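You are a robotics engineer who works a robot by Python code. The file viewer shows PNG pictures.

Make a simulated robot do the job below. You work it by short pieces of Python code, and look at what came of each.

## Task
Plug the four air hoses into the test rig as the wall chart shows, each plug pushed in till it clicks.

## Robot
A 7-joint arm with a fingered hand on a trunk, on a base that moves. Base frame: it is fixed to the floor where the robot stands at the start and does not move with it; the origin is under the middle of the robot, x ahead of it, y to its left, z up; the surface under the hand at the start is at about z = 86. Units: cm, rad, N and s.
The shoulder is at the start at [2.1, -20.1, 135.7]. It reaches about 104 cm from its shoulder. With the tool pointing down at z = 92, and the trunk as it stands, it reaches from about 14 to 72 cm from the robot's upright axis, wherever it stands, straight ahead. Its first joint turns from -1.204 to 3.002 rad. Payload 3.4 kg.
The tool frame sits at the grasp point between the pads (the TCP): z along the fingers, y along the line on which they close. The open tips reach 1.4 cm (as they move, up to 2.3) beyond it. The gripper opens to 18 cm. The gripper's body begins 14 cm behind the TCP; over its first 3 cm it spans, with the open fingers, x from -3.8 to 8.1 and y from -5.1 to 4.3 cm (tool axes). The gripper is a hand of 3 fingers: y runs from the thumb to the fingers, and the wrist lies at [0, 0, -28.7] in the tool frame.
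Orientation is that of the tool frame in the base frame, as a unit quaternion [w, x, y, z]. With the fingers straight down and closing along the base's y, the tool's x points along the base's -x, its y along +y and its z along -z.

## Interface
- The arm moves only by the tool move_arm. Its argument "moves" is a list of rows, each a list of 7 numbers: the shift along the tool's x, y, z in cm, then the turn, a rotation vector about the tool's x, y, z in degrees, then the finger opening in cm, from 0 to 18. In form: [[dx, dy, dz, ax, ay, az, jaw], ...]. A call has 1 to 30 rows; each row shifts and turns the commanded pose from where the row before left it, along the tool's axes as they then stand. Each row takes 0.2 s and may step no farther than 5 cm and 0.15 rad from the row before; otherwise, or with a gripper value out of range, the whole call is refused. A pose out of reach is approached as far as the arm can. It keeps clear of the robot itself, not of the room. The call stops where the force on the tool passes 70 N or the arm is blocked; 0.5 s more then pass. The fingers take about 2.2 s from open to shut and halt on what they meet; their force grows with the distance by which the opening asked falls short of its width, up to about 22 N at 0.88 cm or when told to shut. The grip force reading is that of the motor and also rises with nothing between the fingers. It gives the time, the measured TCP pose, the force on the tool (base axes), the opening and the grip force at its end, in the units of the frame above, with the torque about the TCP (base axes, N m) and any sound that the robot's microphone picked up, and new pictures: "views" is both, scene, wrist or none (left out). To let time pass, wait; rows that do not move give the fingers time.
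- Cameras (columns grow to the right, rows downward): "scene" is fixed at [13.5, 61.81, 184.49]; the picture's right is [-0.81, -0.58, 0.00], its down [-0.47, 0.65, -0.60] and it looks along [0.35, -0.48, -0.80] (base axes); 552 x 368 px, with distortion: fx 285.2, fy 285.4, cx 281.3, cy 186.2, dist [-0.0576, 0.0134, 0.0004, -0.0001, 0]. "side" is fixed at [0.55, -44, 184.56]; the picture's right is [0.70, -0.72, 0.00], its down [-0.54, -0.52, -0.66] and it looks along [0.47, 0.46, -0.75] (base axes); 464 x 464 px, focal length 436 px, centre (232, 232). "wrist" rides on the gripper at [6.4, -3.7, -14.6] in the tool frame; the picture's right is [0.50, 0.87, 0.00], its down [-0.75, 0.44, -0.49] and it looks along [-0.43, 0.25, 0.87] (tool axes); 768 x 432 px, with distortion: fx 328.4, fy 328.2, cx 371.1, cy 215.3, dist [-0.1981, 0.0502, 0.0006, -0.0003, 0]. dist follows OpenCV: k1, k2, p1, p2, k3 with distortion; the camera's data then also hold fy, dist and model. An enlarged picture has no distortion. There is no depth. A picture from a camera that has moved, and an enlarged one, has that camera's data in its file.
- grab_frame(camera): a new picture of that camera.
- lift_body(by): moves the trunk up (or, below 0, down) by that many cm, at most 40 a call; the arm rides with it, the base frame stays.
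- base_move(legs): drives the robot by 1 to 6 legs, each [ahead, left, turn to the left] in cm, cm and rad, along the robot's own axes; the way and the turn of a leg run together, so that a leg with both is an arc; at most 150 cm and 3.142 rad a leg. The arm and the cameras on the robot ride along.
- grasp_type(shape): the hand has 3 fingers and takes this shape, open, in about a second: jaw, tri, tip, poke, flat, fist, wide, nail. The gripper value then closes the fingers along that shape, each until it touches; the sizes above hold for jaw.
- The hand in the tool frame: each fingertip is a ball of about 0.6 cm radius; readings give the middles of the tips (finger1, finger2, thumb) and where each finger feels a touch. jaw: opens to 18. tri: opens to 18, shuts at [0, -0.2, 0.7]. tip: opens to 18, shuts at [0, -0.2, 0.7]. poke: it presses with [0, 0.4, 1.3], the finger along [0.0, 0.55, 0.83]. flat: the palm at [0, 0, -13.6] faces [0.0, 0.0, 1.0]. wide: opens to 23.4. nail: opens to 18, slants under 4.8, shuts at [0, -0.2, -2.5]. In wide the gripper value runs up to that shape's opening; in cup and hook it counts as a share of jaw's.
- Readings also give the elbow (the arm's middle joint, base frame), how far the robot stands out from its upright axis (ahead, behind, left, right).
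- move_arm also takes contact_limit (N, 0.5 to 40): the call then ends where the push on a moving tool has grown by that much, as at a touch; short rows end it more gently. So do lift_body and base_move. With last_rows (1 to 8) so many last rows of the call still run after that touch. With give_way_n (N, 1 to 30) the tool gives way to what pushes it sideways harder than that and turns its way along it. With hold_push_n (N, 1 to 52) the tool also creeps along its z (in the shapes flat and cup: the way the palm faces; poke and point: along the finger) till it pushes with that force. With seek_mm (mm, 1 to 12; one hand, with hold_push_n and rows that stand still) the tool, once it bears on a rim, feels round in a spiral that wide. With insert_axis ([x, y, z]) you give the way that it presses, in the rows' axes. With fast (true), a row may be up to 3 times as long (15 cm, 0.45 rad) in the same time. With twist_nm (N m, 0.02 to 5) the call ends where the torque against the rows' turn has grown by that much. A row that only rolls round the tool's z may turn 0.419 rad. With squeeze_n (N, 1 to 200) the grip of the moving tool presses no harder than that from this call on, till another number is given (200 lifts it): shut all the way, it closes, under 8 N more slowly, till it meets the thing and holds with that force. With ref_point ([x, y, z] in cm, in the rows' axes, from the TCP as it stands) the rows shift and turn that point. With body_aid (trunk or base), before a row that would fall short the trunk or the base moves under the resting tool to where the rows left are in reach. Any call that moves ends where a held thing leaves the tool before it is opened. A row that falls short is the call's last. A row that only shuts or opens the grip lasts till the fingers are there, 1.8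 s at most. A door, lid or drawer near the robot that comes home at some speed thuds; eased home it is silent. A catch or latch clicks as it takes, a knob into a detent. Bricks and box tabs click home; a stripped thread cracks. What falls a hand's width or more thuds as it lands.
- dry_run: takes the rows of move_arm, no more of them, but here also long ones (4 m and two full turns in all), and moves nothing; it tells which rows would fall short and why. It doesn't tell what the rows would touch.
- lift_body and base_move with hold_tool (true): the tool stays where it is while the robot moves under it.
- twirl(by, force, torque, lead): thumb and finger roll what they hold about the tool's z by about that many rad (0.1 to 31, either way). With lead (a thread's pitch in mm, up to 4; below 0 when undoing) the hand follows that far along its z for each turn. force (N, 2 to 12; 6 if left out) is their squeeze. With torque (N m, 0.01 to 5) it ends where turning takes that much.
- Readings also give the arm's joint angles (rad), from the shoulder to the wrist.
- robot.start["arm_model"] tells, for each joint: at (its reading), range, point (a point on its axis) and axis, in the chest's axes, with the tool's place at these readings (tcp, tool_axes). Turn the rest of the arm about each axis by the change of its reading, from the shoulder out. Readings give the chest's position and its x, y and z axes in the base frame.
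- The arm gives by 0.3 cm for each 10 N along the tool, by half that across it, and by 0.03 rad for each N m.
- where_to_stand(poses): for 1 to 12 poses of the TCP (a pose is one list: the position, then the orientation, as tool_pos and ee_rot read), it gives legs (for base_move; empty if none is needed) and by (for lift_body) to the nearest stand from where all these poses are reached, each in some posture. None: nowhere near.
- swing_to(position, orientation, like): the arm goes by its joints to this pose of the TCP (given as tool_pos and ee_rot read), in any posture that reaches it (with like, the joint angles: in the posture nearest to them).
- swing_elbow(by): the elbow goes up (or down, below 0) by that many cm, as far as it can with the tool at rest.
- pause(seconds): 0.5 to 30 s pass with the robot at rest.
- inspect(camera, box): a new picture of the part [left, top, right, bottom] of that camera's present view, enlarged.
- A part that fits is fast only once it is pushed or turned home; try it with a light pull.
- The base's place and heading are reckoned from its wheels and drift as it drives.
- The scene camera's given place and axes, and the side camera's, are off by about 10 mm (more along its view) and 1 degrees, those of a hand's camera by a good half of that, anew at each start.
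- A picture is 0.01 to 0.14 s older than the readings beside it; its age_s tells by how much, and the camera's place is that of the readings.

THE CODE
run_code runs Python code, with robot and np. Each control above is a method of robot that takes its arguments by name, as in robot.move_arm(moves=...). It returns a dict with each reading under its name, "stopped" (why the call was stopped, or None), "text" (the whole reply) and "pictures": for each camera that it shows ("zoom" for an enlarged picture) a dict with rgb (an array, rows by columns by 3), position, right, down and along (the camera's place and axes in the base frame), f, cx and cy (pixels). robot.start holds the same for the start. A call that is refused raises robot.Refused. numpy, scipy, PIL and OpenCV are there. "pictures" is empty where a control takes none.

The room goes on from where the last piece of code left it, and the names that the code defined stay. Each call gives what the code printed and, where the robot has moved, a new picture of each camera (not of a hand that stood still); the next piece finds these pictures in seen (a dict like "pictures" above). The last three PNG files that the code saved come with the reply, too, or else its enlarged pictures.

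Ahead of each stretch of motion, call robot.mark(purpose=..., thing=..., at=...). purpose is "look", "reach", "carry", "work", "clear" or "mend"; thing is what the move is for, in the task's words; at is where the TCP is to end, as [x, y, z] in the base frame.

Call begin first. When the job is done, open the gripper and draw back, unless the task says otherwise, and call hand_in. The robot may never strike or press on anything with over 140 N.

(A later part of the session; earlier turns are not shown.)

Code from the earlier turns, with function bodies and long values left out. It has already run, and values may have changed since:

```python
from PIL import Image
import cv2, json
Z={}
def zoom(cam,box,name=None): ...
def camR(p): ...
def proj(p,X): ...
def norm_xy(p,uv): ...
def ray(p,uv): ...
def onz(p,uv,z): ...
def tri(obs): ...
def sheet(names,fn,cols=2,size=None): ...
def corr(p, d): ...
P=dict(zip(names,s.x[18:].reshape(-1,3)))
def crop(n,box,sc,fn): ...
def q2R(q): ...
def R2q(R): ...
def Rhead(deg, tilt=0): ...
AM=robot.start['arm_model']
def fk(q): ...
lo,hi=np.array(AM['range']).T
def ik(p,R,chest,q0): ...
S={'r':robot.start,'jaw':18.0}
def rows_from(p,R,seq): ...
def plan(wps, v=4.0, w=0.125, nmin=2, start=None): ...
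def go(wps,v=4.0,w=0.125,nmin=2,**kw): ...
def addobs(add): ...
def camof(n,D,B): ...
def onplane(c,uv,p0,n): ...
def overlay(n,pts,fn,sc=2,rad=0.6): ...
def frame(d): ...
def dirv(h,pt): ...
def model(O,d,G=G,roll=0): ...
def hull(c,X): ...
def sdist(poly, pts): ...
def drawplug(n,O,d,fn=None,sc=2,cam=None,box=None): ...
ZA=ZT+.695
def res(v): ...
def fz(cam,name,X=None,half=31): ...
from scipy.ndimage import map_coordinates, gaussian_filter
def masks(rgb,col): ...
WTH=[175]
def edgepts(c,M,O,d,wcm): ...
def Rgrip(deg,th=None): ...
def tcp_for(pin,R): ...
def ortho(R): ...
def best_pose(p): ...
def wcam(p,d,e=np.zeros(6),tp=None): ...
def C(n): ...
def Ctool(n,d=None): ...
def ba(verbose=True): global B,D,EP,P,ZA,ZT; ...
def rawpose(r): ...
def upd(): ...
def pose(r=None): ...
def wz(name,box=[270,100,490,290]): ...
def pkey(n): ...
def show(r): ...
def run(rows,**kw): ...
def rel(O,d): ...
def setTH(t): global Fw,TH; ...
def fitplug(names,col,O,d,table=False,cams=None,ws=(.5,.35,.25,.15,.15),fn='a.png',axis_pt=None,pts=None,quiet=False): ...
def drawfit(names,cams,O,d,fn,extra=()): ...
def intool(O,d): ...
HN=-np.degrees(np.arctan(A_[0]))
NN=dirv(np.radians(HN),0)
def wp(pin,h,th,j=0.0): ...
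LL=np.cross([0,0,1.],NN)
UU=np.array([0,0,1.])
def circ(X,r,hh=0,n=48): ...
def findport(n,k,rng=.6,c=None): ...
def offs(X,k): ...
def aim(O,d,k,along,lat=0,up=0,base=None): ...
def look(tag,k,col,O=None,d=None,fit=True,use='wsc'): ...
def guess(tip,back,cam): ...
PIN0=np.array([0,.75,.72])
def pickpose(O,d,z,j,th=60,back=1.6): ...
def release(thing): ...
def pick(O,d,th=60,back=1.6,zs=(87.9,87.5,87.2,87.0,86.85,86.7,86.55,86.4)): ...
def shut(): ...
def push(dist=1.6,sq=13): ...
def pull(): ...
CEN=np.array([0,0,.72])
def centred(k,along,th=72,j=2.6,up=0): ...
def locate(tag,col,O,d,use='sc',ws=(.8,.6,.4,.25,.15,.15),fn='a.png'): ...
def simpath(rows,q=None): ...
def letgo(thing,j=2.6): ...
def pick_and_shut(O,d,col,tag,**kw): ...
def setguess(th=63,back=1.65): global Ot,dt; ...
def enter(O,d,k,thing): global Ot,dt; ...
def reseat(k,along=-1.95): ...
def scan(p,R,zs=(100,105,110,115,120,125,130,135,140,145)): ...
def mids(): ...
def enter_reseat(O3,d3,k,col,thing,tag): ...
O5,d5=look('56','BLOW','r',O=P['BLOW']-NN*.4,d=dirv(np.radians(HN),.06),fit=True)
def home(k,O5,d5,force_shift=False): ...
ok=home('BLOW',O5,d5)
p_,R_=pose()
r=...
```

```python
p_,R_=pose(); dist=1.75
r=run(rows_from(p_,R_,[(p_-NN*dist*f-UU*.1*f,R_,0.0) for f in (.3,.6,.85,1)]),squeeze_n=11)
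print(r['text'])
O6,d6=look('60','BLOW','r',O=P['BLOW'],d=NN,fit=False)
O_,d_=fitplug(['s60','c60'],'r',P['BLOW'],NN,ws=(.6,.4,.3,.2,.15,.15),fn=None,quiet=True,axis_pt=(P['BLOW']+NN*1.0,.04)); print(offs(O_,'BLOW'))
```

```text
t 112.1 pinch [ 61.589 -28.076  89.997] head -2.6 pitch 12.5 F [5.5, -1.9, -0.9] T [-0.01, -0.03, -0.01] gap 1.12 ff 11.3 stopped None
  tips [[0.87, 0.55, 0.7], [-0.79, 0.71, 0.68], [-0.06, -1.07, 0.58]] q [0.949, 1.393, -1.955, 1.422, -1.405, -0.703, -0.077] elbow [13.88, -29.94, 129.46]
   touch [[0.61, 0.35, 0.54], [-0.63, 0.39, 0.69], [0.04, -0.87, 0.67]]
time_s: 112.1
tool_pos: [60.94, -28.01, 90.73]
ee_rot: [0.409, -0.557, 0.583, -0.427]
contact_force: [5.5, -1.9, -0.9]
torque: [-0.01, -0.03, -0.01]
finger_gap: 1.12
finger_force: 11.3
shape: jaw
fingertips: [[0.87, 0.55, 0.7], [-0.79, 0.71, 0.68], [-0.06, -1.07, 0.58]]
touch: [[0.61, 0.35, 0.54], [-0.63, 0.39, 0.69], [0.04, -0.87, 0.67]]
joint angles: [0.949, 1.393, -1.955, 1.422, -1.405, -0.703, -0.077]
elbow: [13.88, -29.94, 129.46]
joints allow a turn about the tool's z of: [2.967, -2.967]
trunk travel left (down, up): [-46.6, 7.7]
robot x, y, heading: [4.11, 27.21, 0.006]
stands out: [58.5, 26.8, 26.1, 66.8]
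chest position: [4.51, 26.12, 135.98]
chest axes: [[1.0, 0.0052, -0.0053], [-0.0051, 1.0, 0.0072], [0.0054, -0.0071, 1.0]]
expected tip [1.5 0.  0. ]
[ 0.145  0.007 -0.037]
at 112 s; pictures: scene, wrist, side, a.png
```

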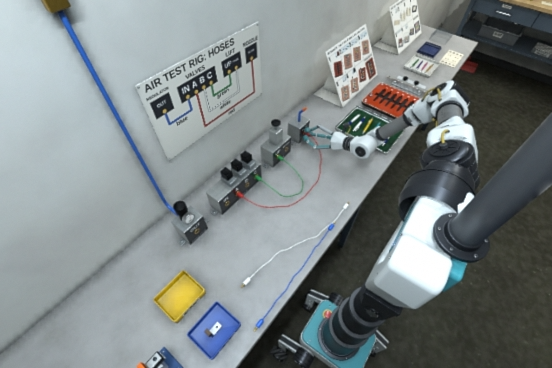

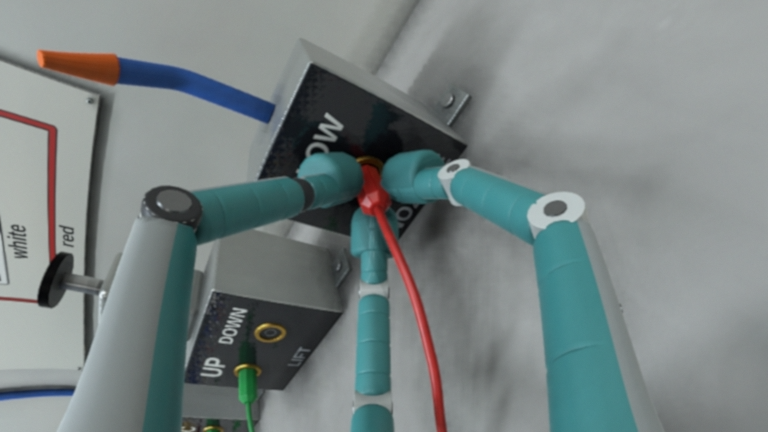

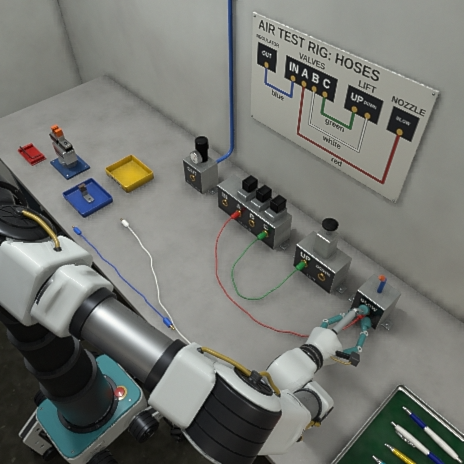

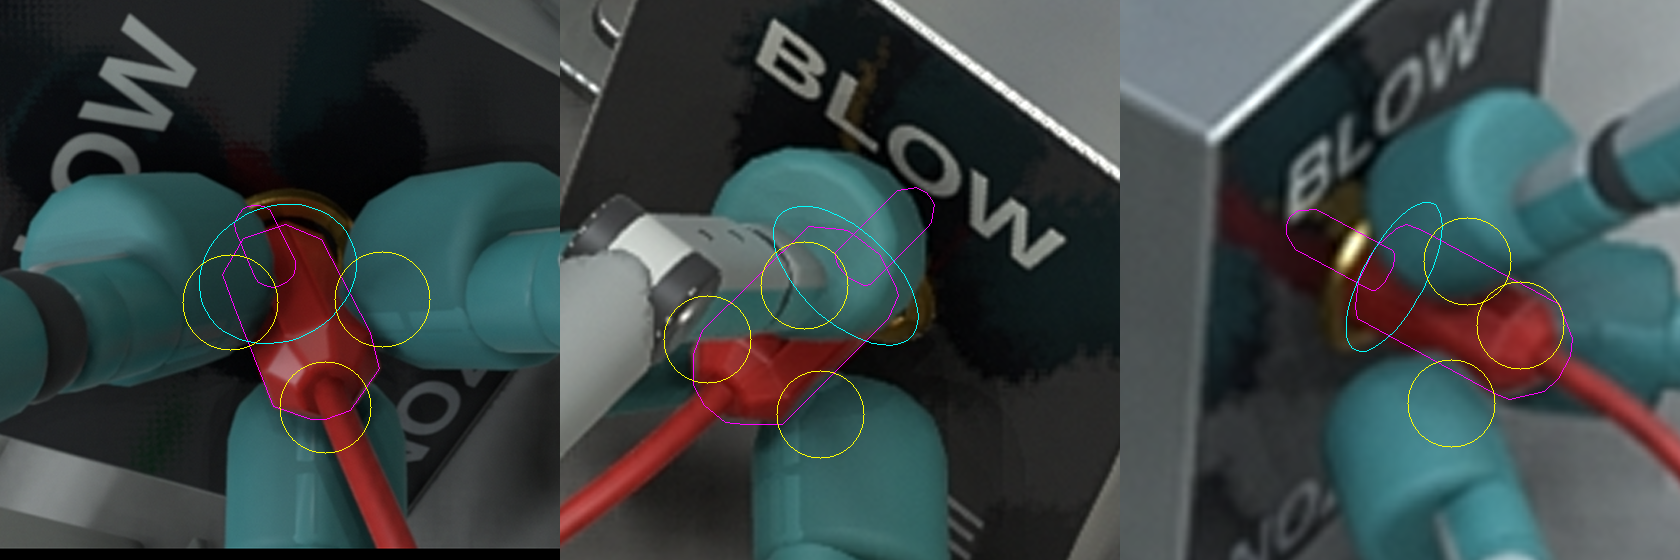

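```python
def seatview(n,k,size=500,hw=1.7):
    c=C(n); sc=c['f']/np.linalg.norm(P[k]-c['position']); m=proj(c,P[k]); kk=size/(2*hw*sc)
    A=np.array([[kk,0,size/2-kk*m[0]],[0,kk,size/2-kk*m[1]]]); im=cv2.warpAffine(Z[n]['rgb'],A,(size,size),flags=cv2.INTER_CUBIC)
    im=(255*(im/255.)**.6).astype(np.uint8); cv2.putText(im,n+' '+k,(5,20),0,.7,(255,255,255),2)
    v=c['position']-P[k]; print(n,k,np.array([v@NN,v@LL,v[2]])); return im
Image.fromarray(np.vstack([np.hstack([seatview('w41','C'),seatview('w47','A'),seatview('w60','BLOW')]),np.hstack([seatview('w57','BLOW'),seatview('w58','BLOW'),seatview('w40','C')])])).save('a.png')
g=robot.grab_frame(camera='scene'); print(g['text'],list(g))
```

```text
w41 C [-14.131  -5.906   7.341]
w47 A [-13.926  -6.063   7.488]
w60 BLOW [-13.984  -5.985   7.43 ]
w57 BLOW [-14.006  -6.157   7.382]
w58 BLOW [-13.655  -6.084   7.601]
w40 C [-14.856  -5.898   7.356]
taken ['stopped', 'text', 'taken', 'pictures']
at 112 s; pictures: a.png
```

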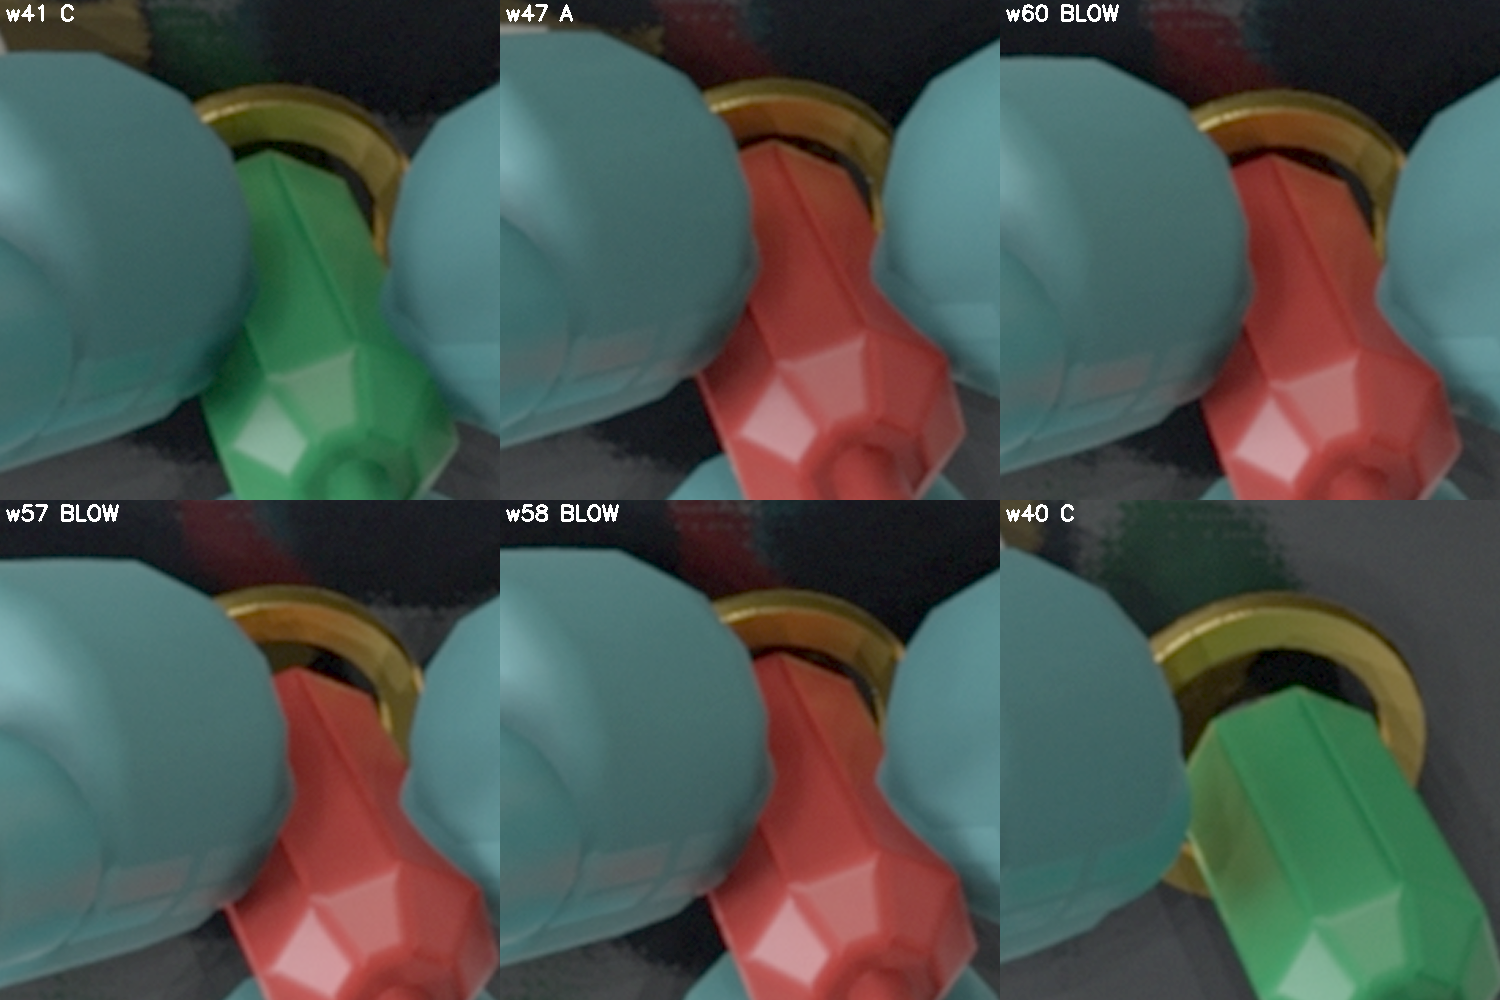

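```python
p_,R_=pose(); dist=2.25
r=run(rows_from(p_,R_,[(p_+NN*dist*f+UU*.22*f,R_,0.0) for f in (.2,.42,.6,.75,.88,1)]),squeeze_n=22,contact_limit=32)
O6,d6=look('61','BLOW','r',O=P['BLOW'],d=NN,fit=False)
Image.fromarray(np.hstack([seatview('w47','A'),seatview('w60','BLOW'),seatview('w61','BLOW')])).save('b.png')
```

```text
t 113.7 pinch [ 61.963 -28.068  90.221] head -2.5 pitch 11.9 F [-24.5, 0.1, 3.9] T [0.0, 0.04, -0.01] gap 1.36 ff 21.9 stopped None
  tips [[0.84, 0.86, 0.6], [-0.72, 0.95, 0.63], [0.02, -0.83, 0.34]] q [0.956, 1.381, -1.941, 1.403, -1.412, -0.667, -0.068] elbow [13.95, -29.93, 129.4]
   touch [[0.47, 0.69, 0.64], [-0.46, 0.8, 0.6], [-0.03, -0.4, 0.55]]
expected tip [1.5 0.  0. ]
w47 A [-13.926  -6.063   7.488]
w60 BLOW [-13.984  -5.985   7.43 ]
w61 BLOW [-13.514  -5.951   7.807]
at 114 s; pictures: scene, wrist, side, a.png, b.png
```

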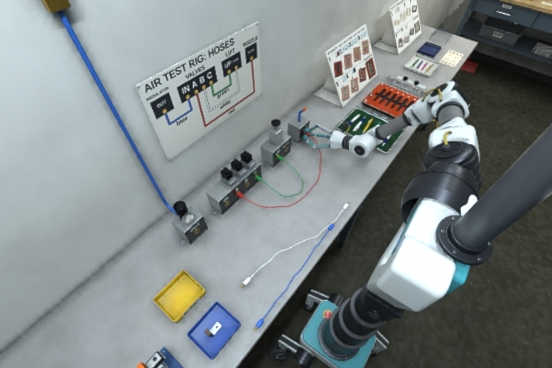

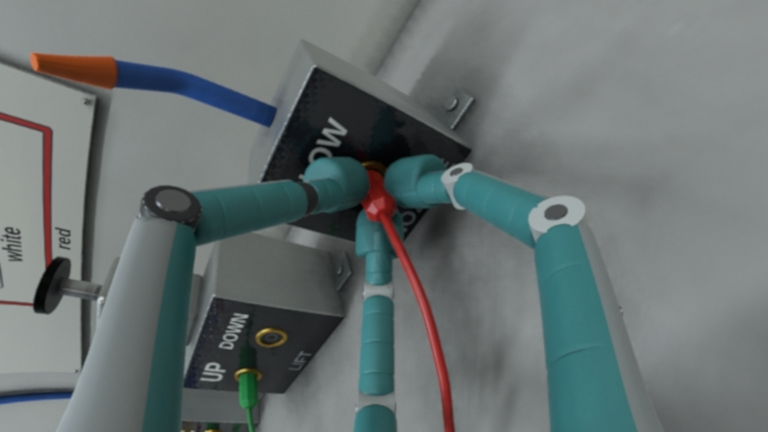

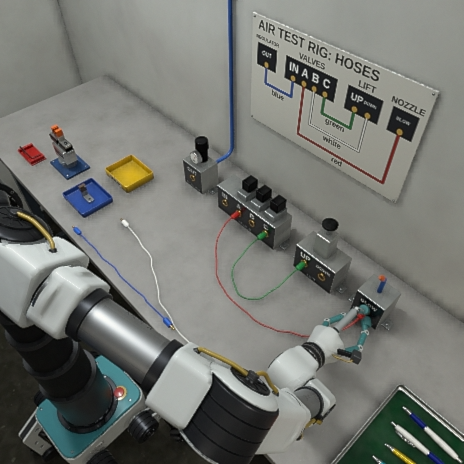

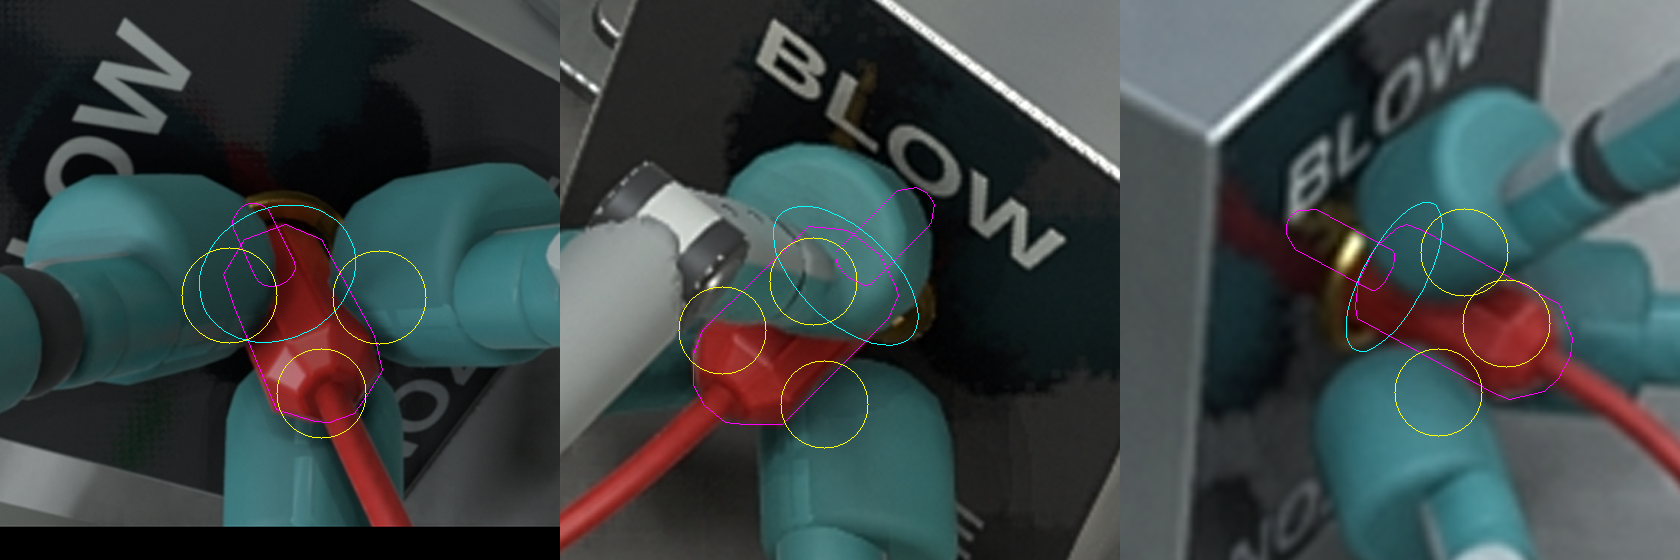

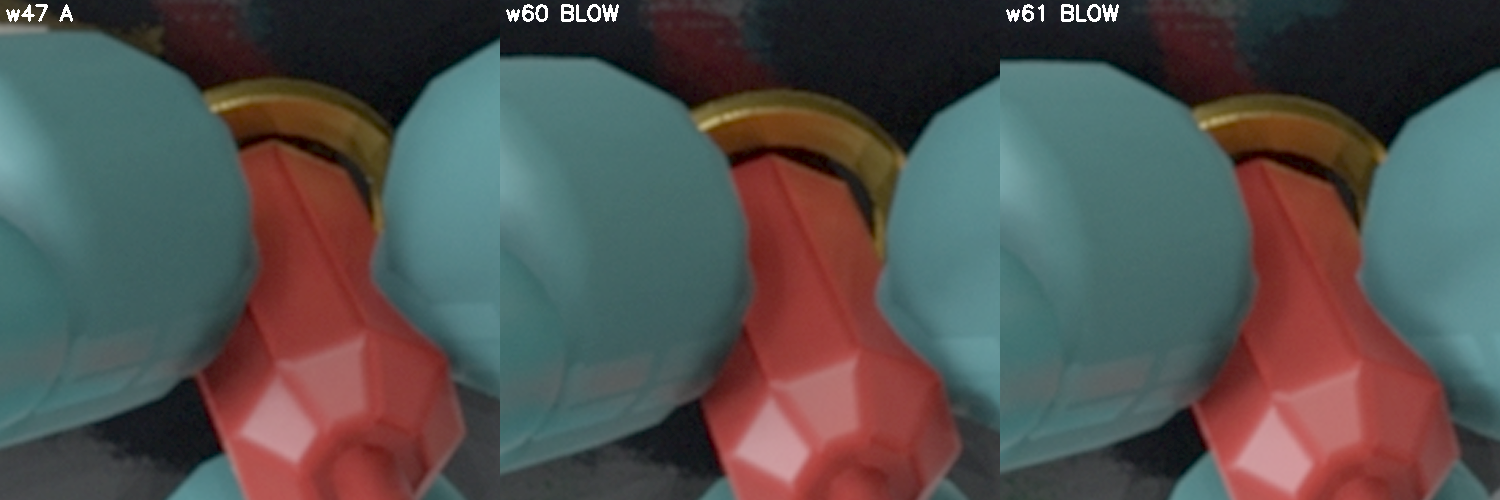

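```python
def swivel(p,R,ch,n=36):
    sh=np.array(AM['point'][1])+ch; wr=p-R[:,2]*28.7; res=[]
    rng=np.random.default_rng(0)
    for i in range(n):
        q0=rng.uniform(lo,hi)*[1,1,1,1,.5,1,.7]; q0[5]=-abs(q0[5])
        q,e=ik(p,R,ch,q0)
        if e<.3: res.append((q,fk(q)[2][3]+ch))
    res.sort(key=lambda t:-t[1][2]); return res
ch=np.array([4.34,26.4,135.8])
for nm,pin,h in [('wR',[28.3,-4.9],-92),('bR',[28.4,6.7],-93)]:
    for dch in ([0,0,0],[0,0,7.5],[0,20,0]):
        R=Rgrip(h,60); res=swivel(np.array(pin+[86.8])-R@PIN0,R,ch+dch,14)
        print(nm,dch,len(res)); 
        for q,e in res[:1]+res[-1:]: print('   ',q,e)
```

```text
wR [0, 0, 0] 4
    [ 1.322  0.413 -2.459  2.277  1.277 -1.927  0.638] [ 40.468  -6.565 124.815]
    [-0.365 -0.038 -0.423  1.913 -1.188 -1.941 -1.37 ] [-4.82   9.682 99.019]
wR [0, 0, 7.5] 4
    [ 1.161  0.383 -2.466  2.065  1.157 -1.883  0.567] [ 38.568  -5.519 126.772]
    [-0.356 -0.018 -0.42   1.709 -1.102 -1.859 -1.173] [ -4.477   8.902 106.374]
wR [0, 20, 0] 6
    [ 1.262  1.068 -2.516  2.257  0.61  -1.927  0.138] [ 24.589  -5.759 127.575]
    [-0.385 -0.069  0.143  1.974 -1.047 -1.472 -1.645] [-5.334 29.085 99.138]
bR [0, 0, 0] 5
    [ 1.273  0.144 -2.29   2.116  1.531 -1.957  0.709] [ 42.256   3.895 122.748]
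    [-0.353 -0.293 -0.498  1.728 -1.394 -1.957 -1.292] [ -3.768  19.5   100.754]
bR [0, 0, 7.5] 5
    [ 1.103  0.14  -2.319  1.913  1.363 -1.952  0.615] [ 39.466   3.951 124.259]
    [-0.299 -0.208 -0.531  1.532 -1.216 -1.957 -1.077] [ -2.19   16.44  106.928]
bR [0, 20, 0] 7
    [ 1.315  0.684 -2.516  2.307  1.025 -1.956  0.481] [ 35.483   4.185 125.781]
    [-0.362  0.158 -0.349  1.981 -0.986 -1.953 -1.357] [-4.549 21.902 99.216]
at 114 s; pictures: none, as the robot has not moved
```

```python
WTH[0]=200
d=dirv(np.radians(-92.4),0); O,d=locate('62','w',P['wR']-1.35*d,d,use='c',ws=(.5,.4,.25,.15,.15))
O=np.array([O[0],O[1],ZA]); print(O, P['wR']-1.35*d)
p_,R_=pose(); hv=pickpose(O,d,88.6,2.8); hh=np.degrees(np.arctan2(d[1],d[0]))
w0=[(p_-NN*1.5+UU*1.3,R_,2.8),(p_-NN*3.5+UU*4,R_,2.8)]
def mids(): return [(np.array([47,-21,96.]),Rgrip(-38,57),2.8),(np.array([34,-10,94.]),Rgrip(-75,55),2.8),(hv[0]+[.5,-.3,2.0],Rgrip(hh+2,58),2.8)]
S['jaw']=2.8
rows=plan(w0+mids()+[hv],v=4.0); S['jaw']=0.0
dr=robot.dry_run(moves=rows+rows_from(hv[0],hv[1],[pickpose(O,d,86.5,2.8)])); print(len(rows),dr['text']); simpath(rows)
```

```text
plug face [28.251 -6.59  86.812] tip [28.16  -8.088 86.812] head -93.5 pitch -0.0 n [[50, 25]] rms 0.69
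[28.251 -6.59  86.812] [28.206 -6.53  86.789]
17 every row is in reach
fingertips at the last pose, as now bent (base frame): [[29.2, -4.6, 86.1], [30.7, -4.8, 86.0], [29.9, -5.4, 87.7]]
0 [ 0.956  1.394 -1.944  1.414 -1.431 -0.666 -0.047] 0.0 elbow [ 12.775 -30.328 129.875] wrist [ 33.084 -26.782 100.743]
3 [ 0.945  1.561 -1.962  1.81  -0.948 -0.757 -0.519] 0.0 elbow [  7.5   -31.404 133.486] wrist [ 28.636 -20.696 106.654]
6 [ 0.931  1.505 -1.979  2.201 -0.386 -1.239 -0.877] 0.0 elbow [  9.136 -31.165 132.147] wrist [ 27.906  -9.06  110.724]
9 [ 0.871  1.265 -1.952  2.389 -0.093 -1.847 -0.72 ] 0.0 elbow [ 15.776 -28.798 126.235] wrist [ 27.43    2.201 111.563]
12 [ 1.497  0.757 -2.516  2.463  0.833 -1.957  0.146] 2.5 elbow [ 34.512 -18.014 131.655] wrist [ 30.628  12.172 111.133]
15 [ 1.389  0.468 -2.424  2.353  1.299 -1.952  0.615] 0.0 elbow [ 39.803  -8.446 127.595] wrist [ 29.602  19.61  106.014]
16 [ 1.351  0.443 -2.422  2.295  1.312 -1.946  0.624] 0.0 elbow [ 39.808  -7.571 126.198] wrist [ 29.882  20.08  103.974]
at 114 s; pictures: scene, wrist, side, a.png
```

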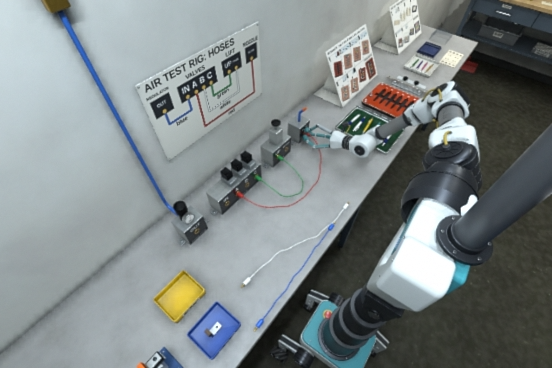

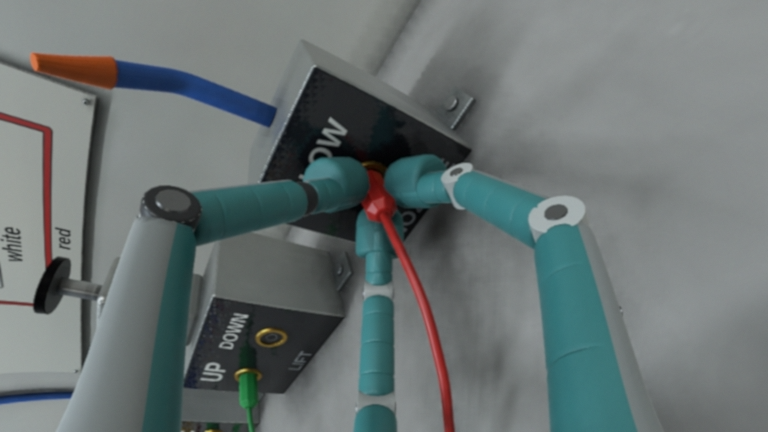

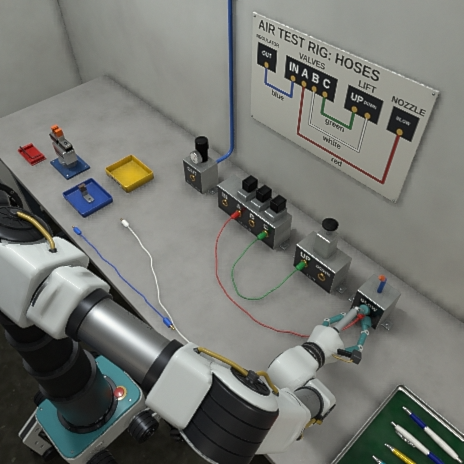

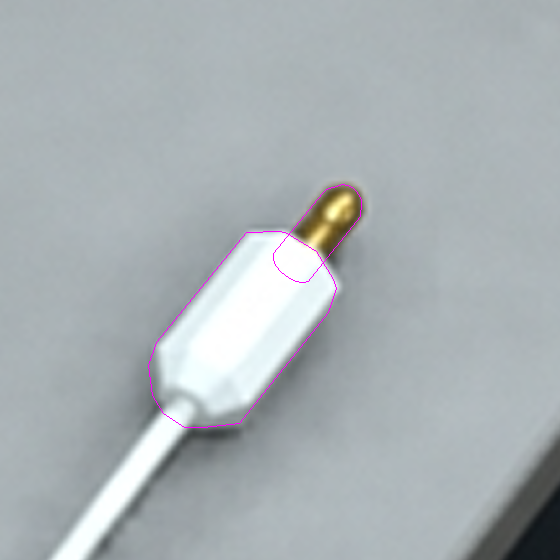

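```python
p_,R_=pose(); robot.mark(purpose='clear',thing='red hose, plug in NOZZLE BLOW',at=[float(x) for x in p_-NN*3.5+UU*4])
r=run(rows_from(p_,R_,[(p_-NN*1.75*f-UU*.15*f,R_,0.0) for f in (.4,.8,1)])+[[0,0,0,0,0,0,2.6]],squeeze_n=12)
p_,R_=pose(); w0=[(p_-NN*1.5+UU*1.3,R_,2.8),(p_-NN*3.5+UU*4,R_,2.8)]
def mids(): return [(np.array([49,-21,96.]),Rgrip(-48,57),2.8),(np.array([38,-10,93.5]),Rgrip(-86,54),2.8),(hv[0]+[1.5,-.3,2.0],Rgrip(hh,58),2.8)]
rows=plan(w0+mids()+[hv],v=4.0,w=.115)
dr=robot.dry_run(moves=rows+rows_from(hv[0],hv[1],[pickpose(O,d,86.5,2.8)])); print(len(rows),dr['text'])
if 'every row is in reach' in dr:
    robot.mark(purpose='reach',thing='white hose, first plug',at=[float(x) for x in pickpose(O,d,86.8,2.4)[0]])
    r=run(rows)
    wz('w63'); Image.fromarray(Z['w63']['rgb']).save('b.png'); drawfit(['w63'],[C('w63')],O,d,'a.png'); rel(O,d)
```

```text
t 115.6 pinch [ 61.756 -27.882  90.129] head -2.5 pitch 12.3 F [0.0, 0.9, 0.7] T [0.03, -0.01, 0.02] gap 2.57 ff 0.0 stopped None
  tips [[1.73, 1.07, 0.66], [-1.52, 1.02, 0.73], [0.01, -1.94, 0.76]] q [0.941, 1.391, -1.937, 1.421, -1.408, -0.691, -0.079] elbow [13.73, -30.14, 129.25]
20 every row is in reach
fingertips at the last pose, as now bent (base frame): [[26.7, -4.7, 86.1], [30.0, -4.9, 86.1], [28.3, -6.2, 88.6]]
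t 121.2 pinch [28.347 -5.141 88.698] head -93.6 pitch 0.3 F [0.8, 0.5, 0.3] T [-0.02, -0.01, -0.02] gap 2.71 ff 0.1 stopped None
  tips [[1.73, 1.07, 0.66], [-1.69, 1.05, 0.73], [0.04, -2.02, 0.78]] q [1.386, 0.407, -2.461, 2.314, 1.354, -1.911, 0.672] elbow [41.18, -6.23, 126.62]
   f1 along/left/up [-1.816 -1.722  1.436]
   f2 along/left/up [-1.739  1.698  1.417]
   th along/left/up [-0.179 -0.033  4.06 ]
at 121 s; pictures: scene, wrist, side, b.png, a.png
```

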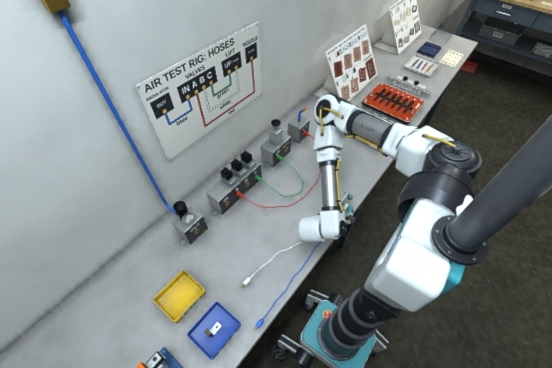

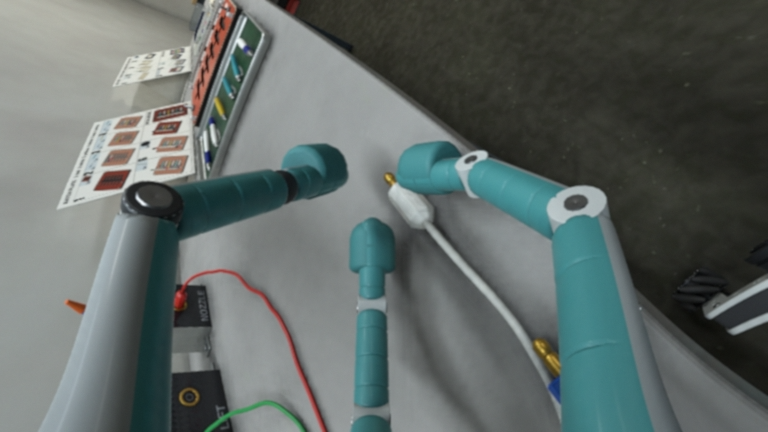

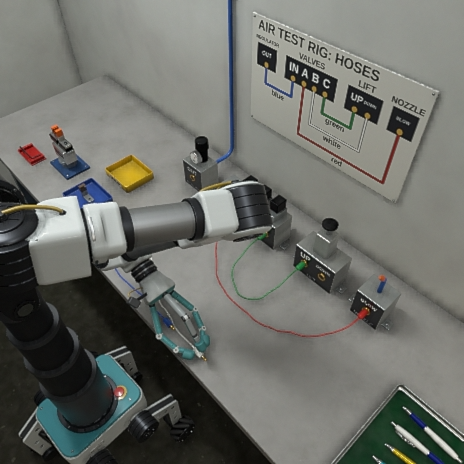

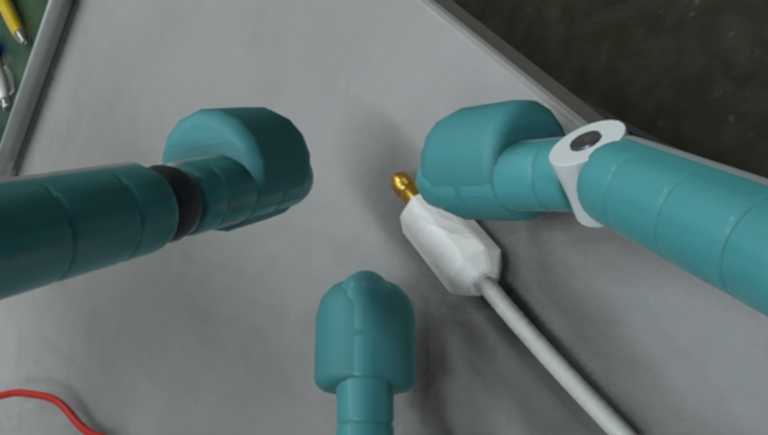

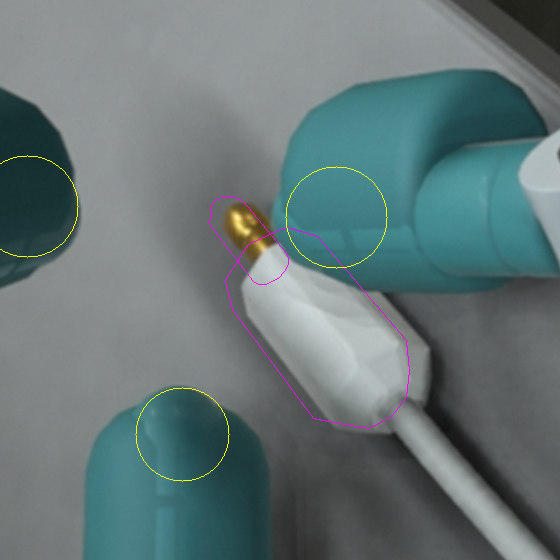

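```python
def masks(rgb,col):
    bl=cv2.GaussianBlur(rgb,(0,0),0.8)
    hsv=cv2.cvtColor(bl,cv2.COLOR_RGB2HSV).astype(float); H,Sa,V=hsv[...,0],hsv[...,1],hsv[...,2]
    teal=(H>82)&(H<100)&(Sa>60)
    brass=(H>12)&(H<35)&(Sa>70)&(V>30)
    if col=='w': return bl.min(2).astype(float),brass.astype(float),teal.astype(float),'edge'
    body={'g':(H>55)&(H<=81)&(Sa>65)&(V>30),'r':((H<9)|(H>168))&(Sa>90)&(V>35),'b':(H>101)&(H<122)&(Sa>95)&(V>45)}[col]
    return body.astype(float),brass.astype(float),teal.astype(float)
def edgepts(c,M,O,d,wcm):
    body,tip=model(O,d); out=[]; sc=c['f']/np.linalg.norm(O-c['position']); w=max(3,wcm*sc)
    hb,ht=hull(c,body),hull(c,tip)
    hose=hull(c,np.vstack([O-d*s_+e for s_ in (2.8,4) for e in np.vstack([np.eye(3),-np.eye(3)])*.3]))
    for k,(h,m) in enumerate([(hb,M[0]),(ht,M[1])]):
        pts=[]
        for a,b in zip(h,np.roll(h,-1,0)):
            L=np.linalg.norm(b-a); e=(b-a)/L; n=np.array([e[1],-e[0]]); nn=max(1,int(round(L/(0.12*sc))))
            for t in (np.arange(nn)+.5)/nn:
                p=a+(b-a)*t
                if k==1 and sdist(hb,p[None])[0]<0.08*sc: continue
                if k==0 and sdist(hose,p[None])[0]<0: continue
                ts=np.arange(-w,w+.01,.5); Q=p+ts[:,None]*n
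                pr=map_coordinates(m,[Q[:,1],Q[:,0]],order=1,mode='nearest'); tl=map_coordinates(M[2],[Q[:,1],Q[:,0]],order=1)
                if k==0 and len(M)>3:
                    g=np.zeros(len(ts)); g[2:-2]=(pr[:-4]-pr[4:])/(pr[:-4]+pr[4:]+20); i=int(np.argmax(g))
                    if g[i]<.03 or i<3 or i>len(ts)-4 or tl[max(0,i-3):].max()>.3: continue
                    pts.append(Q[i]); continue
                cs=np.cumsum(pr-.5); i=int(np.argmax(cs))
                if i<2 or i>len(ts)-4 or pr[max(0,i-3):i+1].mean()<.5: continue
                if tl[i:i+max(5,int(.12*sc))].max()>.3: continue
                pts.append(Q[i]+.25*n)
        out.append(np.array(pts).reshape(-1,2))
    return out
O1,d1=fitplug(['w63'],'w',O,d,table=True); rel(O1,d1)
fz('side','s63',O); O2,d2=fitplug(['s63'],'w',O,d,table=True,fn='b.png'); rel(O2,d2)
```

```text
plug face [28.146 -6.276 86.812] tip [28.079 -7.774 86.812] head -92.5 pitch 0.0 n [[45, 18]] rms 0.47
   f1 along/left/up [-1.535 -1.572  1.436]
   f2 along/left/up [-1.401  1.846  1.417]
   th along/left/up [0.131 0.089 4.06 ]
plug face [28.128 -6.49  86.812] tip [28.059 -7.988 86.812] head -92.6 pitch -0.0 n [[22, 30]] rms 0.46
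   f1 along/left/up [-1.748 -1.566  1.436]
   f2 along/left/up [-1.618  1.852  1.417]
   th along/left/up [-0.084  0.097  4.06 ]
at 121 s; pictures: a.png, b.png
```

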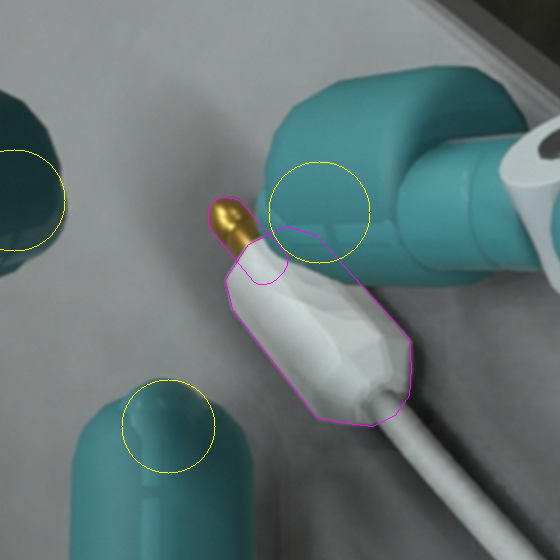

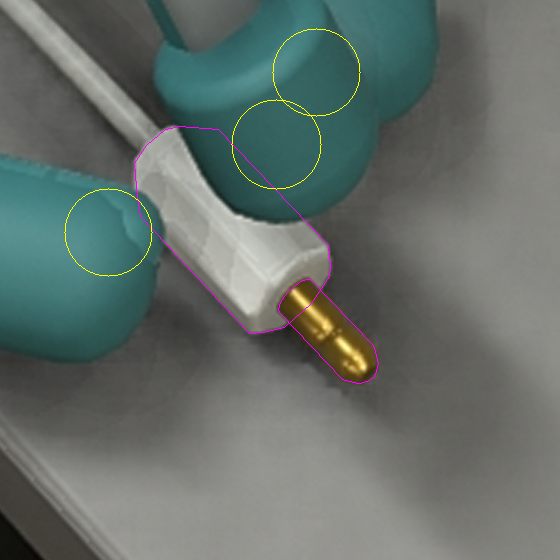

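```python
O=np.array([28.13,-6.36,ZA]); d=dirv(np.radians(-92.6),0)
O1,d1,ok=pick_and_shut(O,d,'w','64',zs=(88.0,87.55,87.2,87.0,86.85,86.7,86.55,86.4,86.3))
```

```text
t 123.3 pinch [28.294 -4.926 87.016] head -92.6 pitch 0.0 F [0.3, 0.3, 3.1] T [0.0, -0.01, 0.06] gap 2.35 ff 0.0 stopped stopped in row 8: the force on the tool changed by as much as was asked; the commanded pose now lies on the row's line, as far along as the tool got
  tips [[1.58, 0.78, 0.68], [-1.56, 0.76, 0.72], [0.02, -1.79, 0.73]] q [1.351, 0.386, -2.475, 2.281, 1.318, -1.901, 0.668] elbow [41.22, -5.46, 125.46]
   touch [[2.31, 1.58, 0.71], [-2.29, 1.58, 0.66], None]
plug face [28.16  -6.54  86.812] tip [28.1   -8.039 86.812] head -92.3 pitch -0.0 n [[48, 16]] rms 0.45
   f1 along/left/up [-1.827 -1.51  -0.01 ]
   f2 along/left/up [-1.766  1.63  -0.001]
   th along/left/up [-0.491  0.036  2.197]
t 124.5 pinch [28.363 -4.881 86.84 ] head -92.7 pitch 0.0 F [0.2, 0.4, 1.2] T [-0.04, 0.01, -0.01] gap 1.01 ff 4.1 stopped None
  tips [[1.14, 0.58, 0.69], [-1.2, 0.62, 0.7], [-0.07, -0.68, 0.66]] q [1.347, 0.386, -2.477, 2.276, 1.314, -1.899, 0.667] elbow [41.38, -5.58, 124.62]
   mean force [0.21, 0.02, 1.58]
   touch [[0.68, 0.61, 0.67], [-0.68, 0.52, 0.75], [0.0, -0.31, 0.91]]
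ok True
at 125 s; pictures: scene, wrist, side, b.png
```

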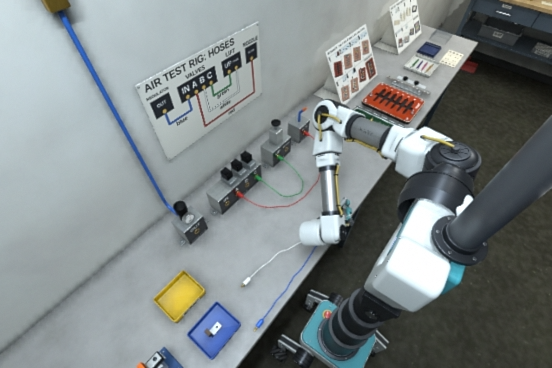

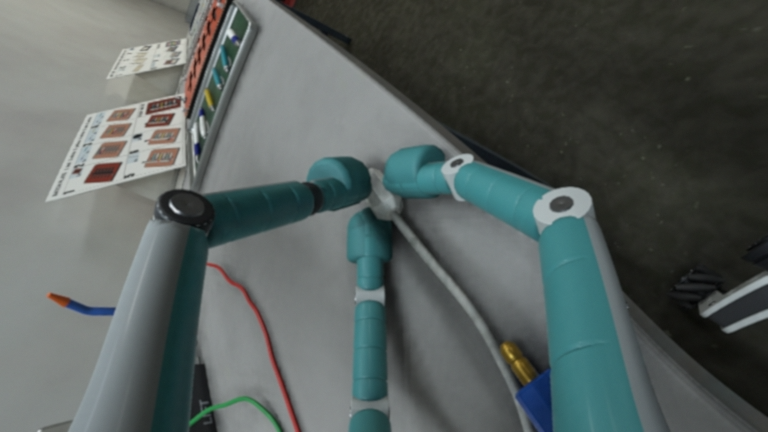

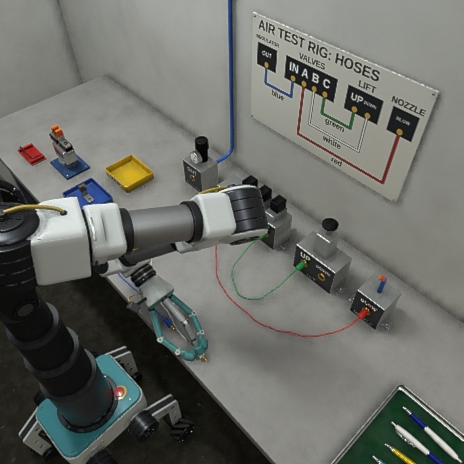

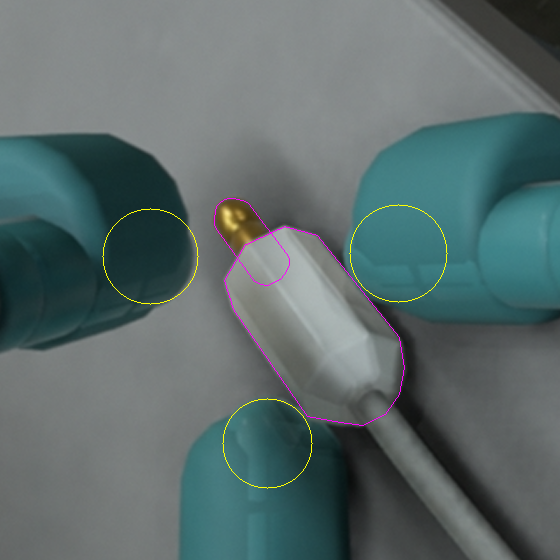

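```python
w=wp(P['DOWN']-NN*5.6+[0,0,.15],HN,64)
robot.mark(purpose='carry',thing='white hose, first plug to LIFT DOWN',at=[float(x) for x in w[0]])
p_,R_=pose()
rows=plan([(p_+[1.2,-.3,2.4],Rgrip(-92,58),0.0),wp([38,-11,94.5],-82,55),wp([48,-15,95],-42,58),wp(P['DOWN']-NN*8+[0,-.3,1.6],-9,62),w],v=3.0,w=.115)
dr=robot.dry_run(moves=rows); print(len(rows),dr['text'])
if 'every row is in reach' in dr:
    r=run(rows,squeeze_n=6); setguess(64,1.65)
    O3,d3=look('65','DOWN','w'); print(intool(O3,d3))
```

```text
19 every row is in reach
fingertips at the last pose, as now bent (base frame): [[58.0, -15.1, 90.5], [58.1, -12.7, 90.5], [58.7, -13.9, 91.7]]
t 128.9 pinch [ 58.237 -13.845  90.462] head -2.9 pitch 3.9 F [-0.2, 0.8, 0.2] T [0.0, 0.0, -0.01] gap 0.89 ff 5.7 stopped None
  tips [[1.09, 0.5, 0.57], [-1.06, 0.56, 0.56], [-0.02, -0.45, 0.63]] q [1.136, 1.377, -2.194, 1.881, -0.86, -0.817, -0.709] elbow [14.45, -30.18, 129.85]
   touch [[0.68, 0.52, 0.57], [-0.67, 0.5, 0.64], [-0.01, -0.08, 0.83]]
expected tip [-2.597  0.05  -0.196]
plug face [ 59.901 -13.932  90.358] tip [ 61.394 -14.029  90.258] head -3.7 pitch -3.8 n [[11, 0], [6, 14], [9, 26]] rms 0.79
fitted tip [-2.505  0.025 -0.3  ] face [-4.001  0.048 -0.2  ]
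   f1 along/left/up [-1.82  -1.113  0.061]
   f2 along/left/up [-1.883  1.036  0.01 ]
   th along/left/up [-1.42   0.003  0.918]
(array([ 0.003, -0.139,  2.292]), array([ 0.014, -0.379,  0.925]))
at 129 s; pictures: scene, wrist, side, a.png
```

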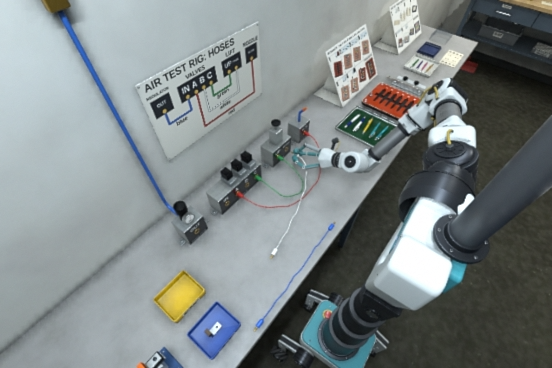

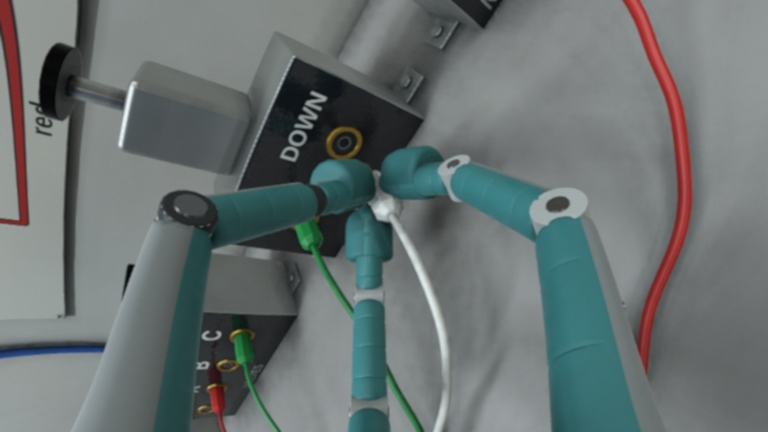

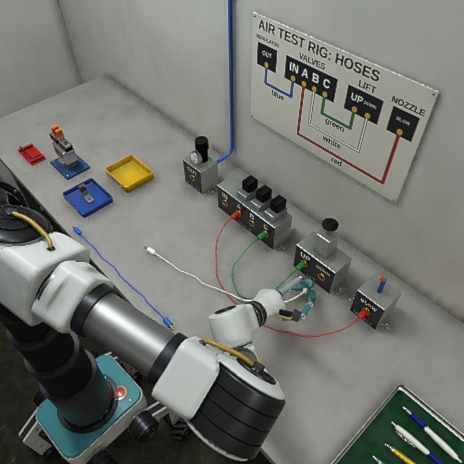

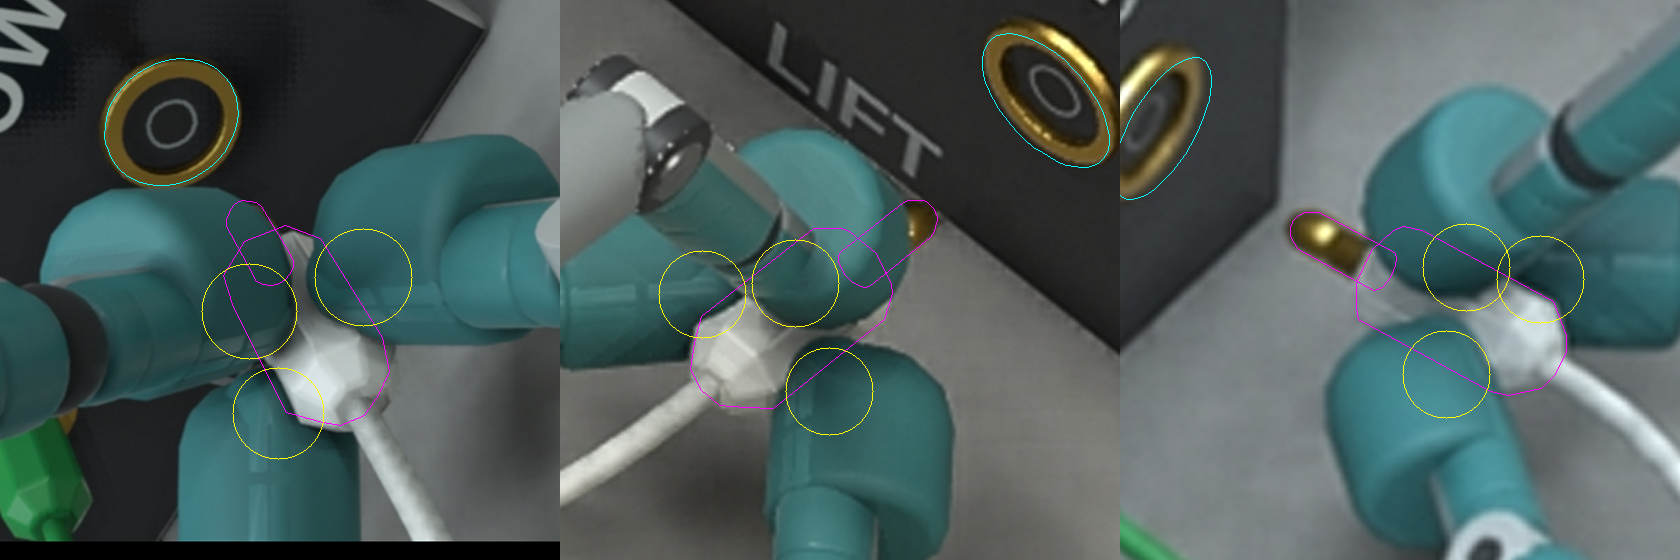

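```python
def reseat(k,along=-2.05):
    p_,R_=pose(); F=np.array(S['r']['contact_force']); wind=-F@NN/16.
    rows=[[0,0,0,0,0,0,2.5]]; S['jaw']=2.5
    rows+=plan([centred(k,along,j=2.5,up=-.2)],v=.4,w=.07,start=(p_+NN*wind,R_))
    return run(rows)
tip=O3+1.5*d3; d3=dirv(np.radians(-3.5),np.radians(-2.8)); O3=tip-1.5*d3
O5,d5=enter_reseat(O3,d3,'DOWN','w','white hose, plug into LIFT DOWN','66')
```

```text
t 131.4 pinch [ 61.711 -14.219  90.664] head -2.0 pitch 6.2 F [-4.9, 0.0, -0.3] T [0.01, 0.02, 0.0] gap 0.91 ff 6.2 stopped None
  tips [[0.96, 0.53, 0.65], [-1.07, 0.59, 0.57], [0.01, -0.37, 0.61]] q [1.133, 1.321, -2.157, 1.784, -0.895, -0.789, -0.644] elbow [16.81, -29.52, 128.94]
   touch [[0.65, 0.51, 0.57], [-0.78, 0.58, 0.61], [0.06, -0.03, 0.81]]
tip now [ 0.989 -0.129  0.031]
t 134.9 pinch [ 61.808 -14.04   89.975] head -3.2 pitch 12.4 F [0.0, -1.1, 0.2] T [-0.02, -0.01, 0.0] gap 2.42 ff 0.0 stopped None
  tips [[1.59, 0.84, 0.8], [-1.52, 0.88, 0.69], [0.04, -1.79, 0.69]] q [1.052, 1.257, -2.152, 1.716, -0.99, -0.946, -0.541] elbow [17.78, -28.7, 126.92]
expected tip [1. 0. 0.]
plug face [ 63.47  -14.236  90.536] tip [ 64.961 -14.342  90.66 ] head -4.1 pitch 4.7 n [[44, 0], [38, 0], [36, 6]] rms 1.08
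fitted tip [ 1.073 -0.112  0.102] face [-0.422 -0.08  -0.022]
   f1 along/left/up [-1.77  -1.513 -0.759]
   f2 along/left/up [-1.936  1.595 -0.745]
   th along/left/up [-0.895  0.043  1.719]
at 135 s; pictures: scene, wrist, side, a.png
```

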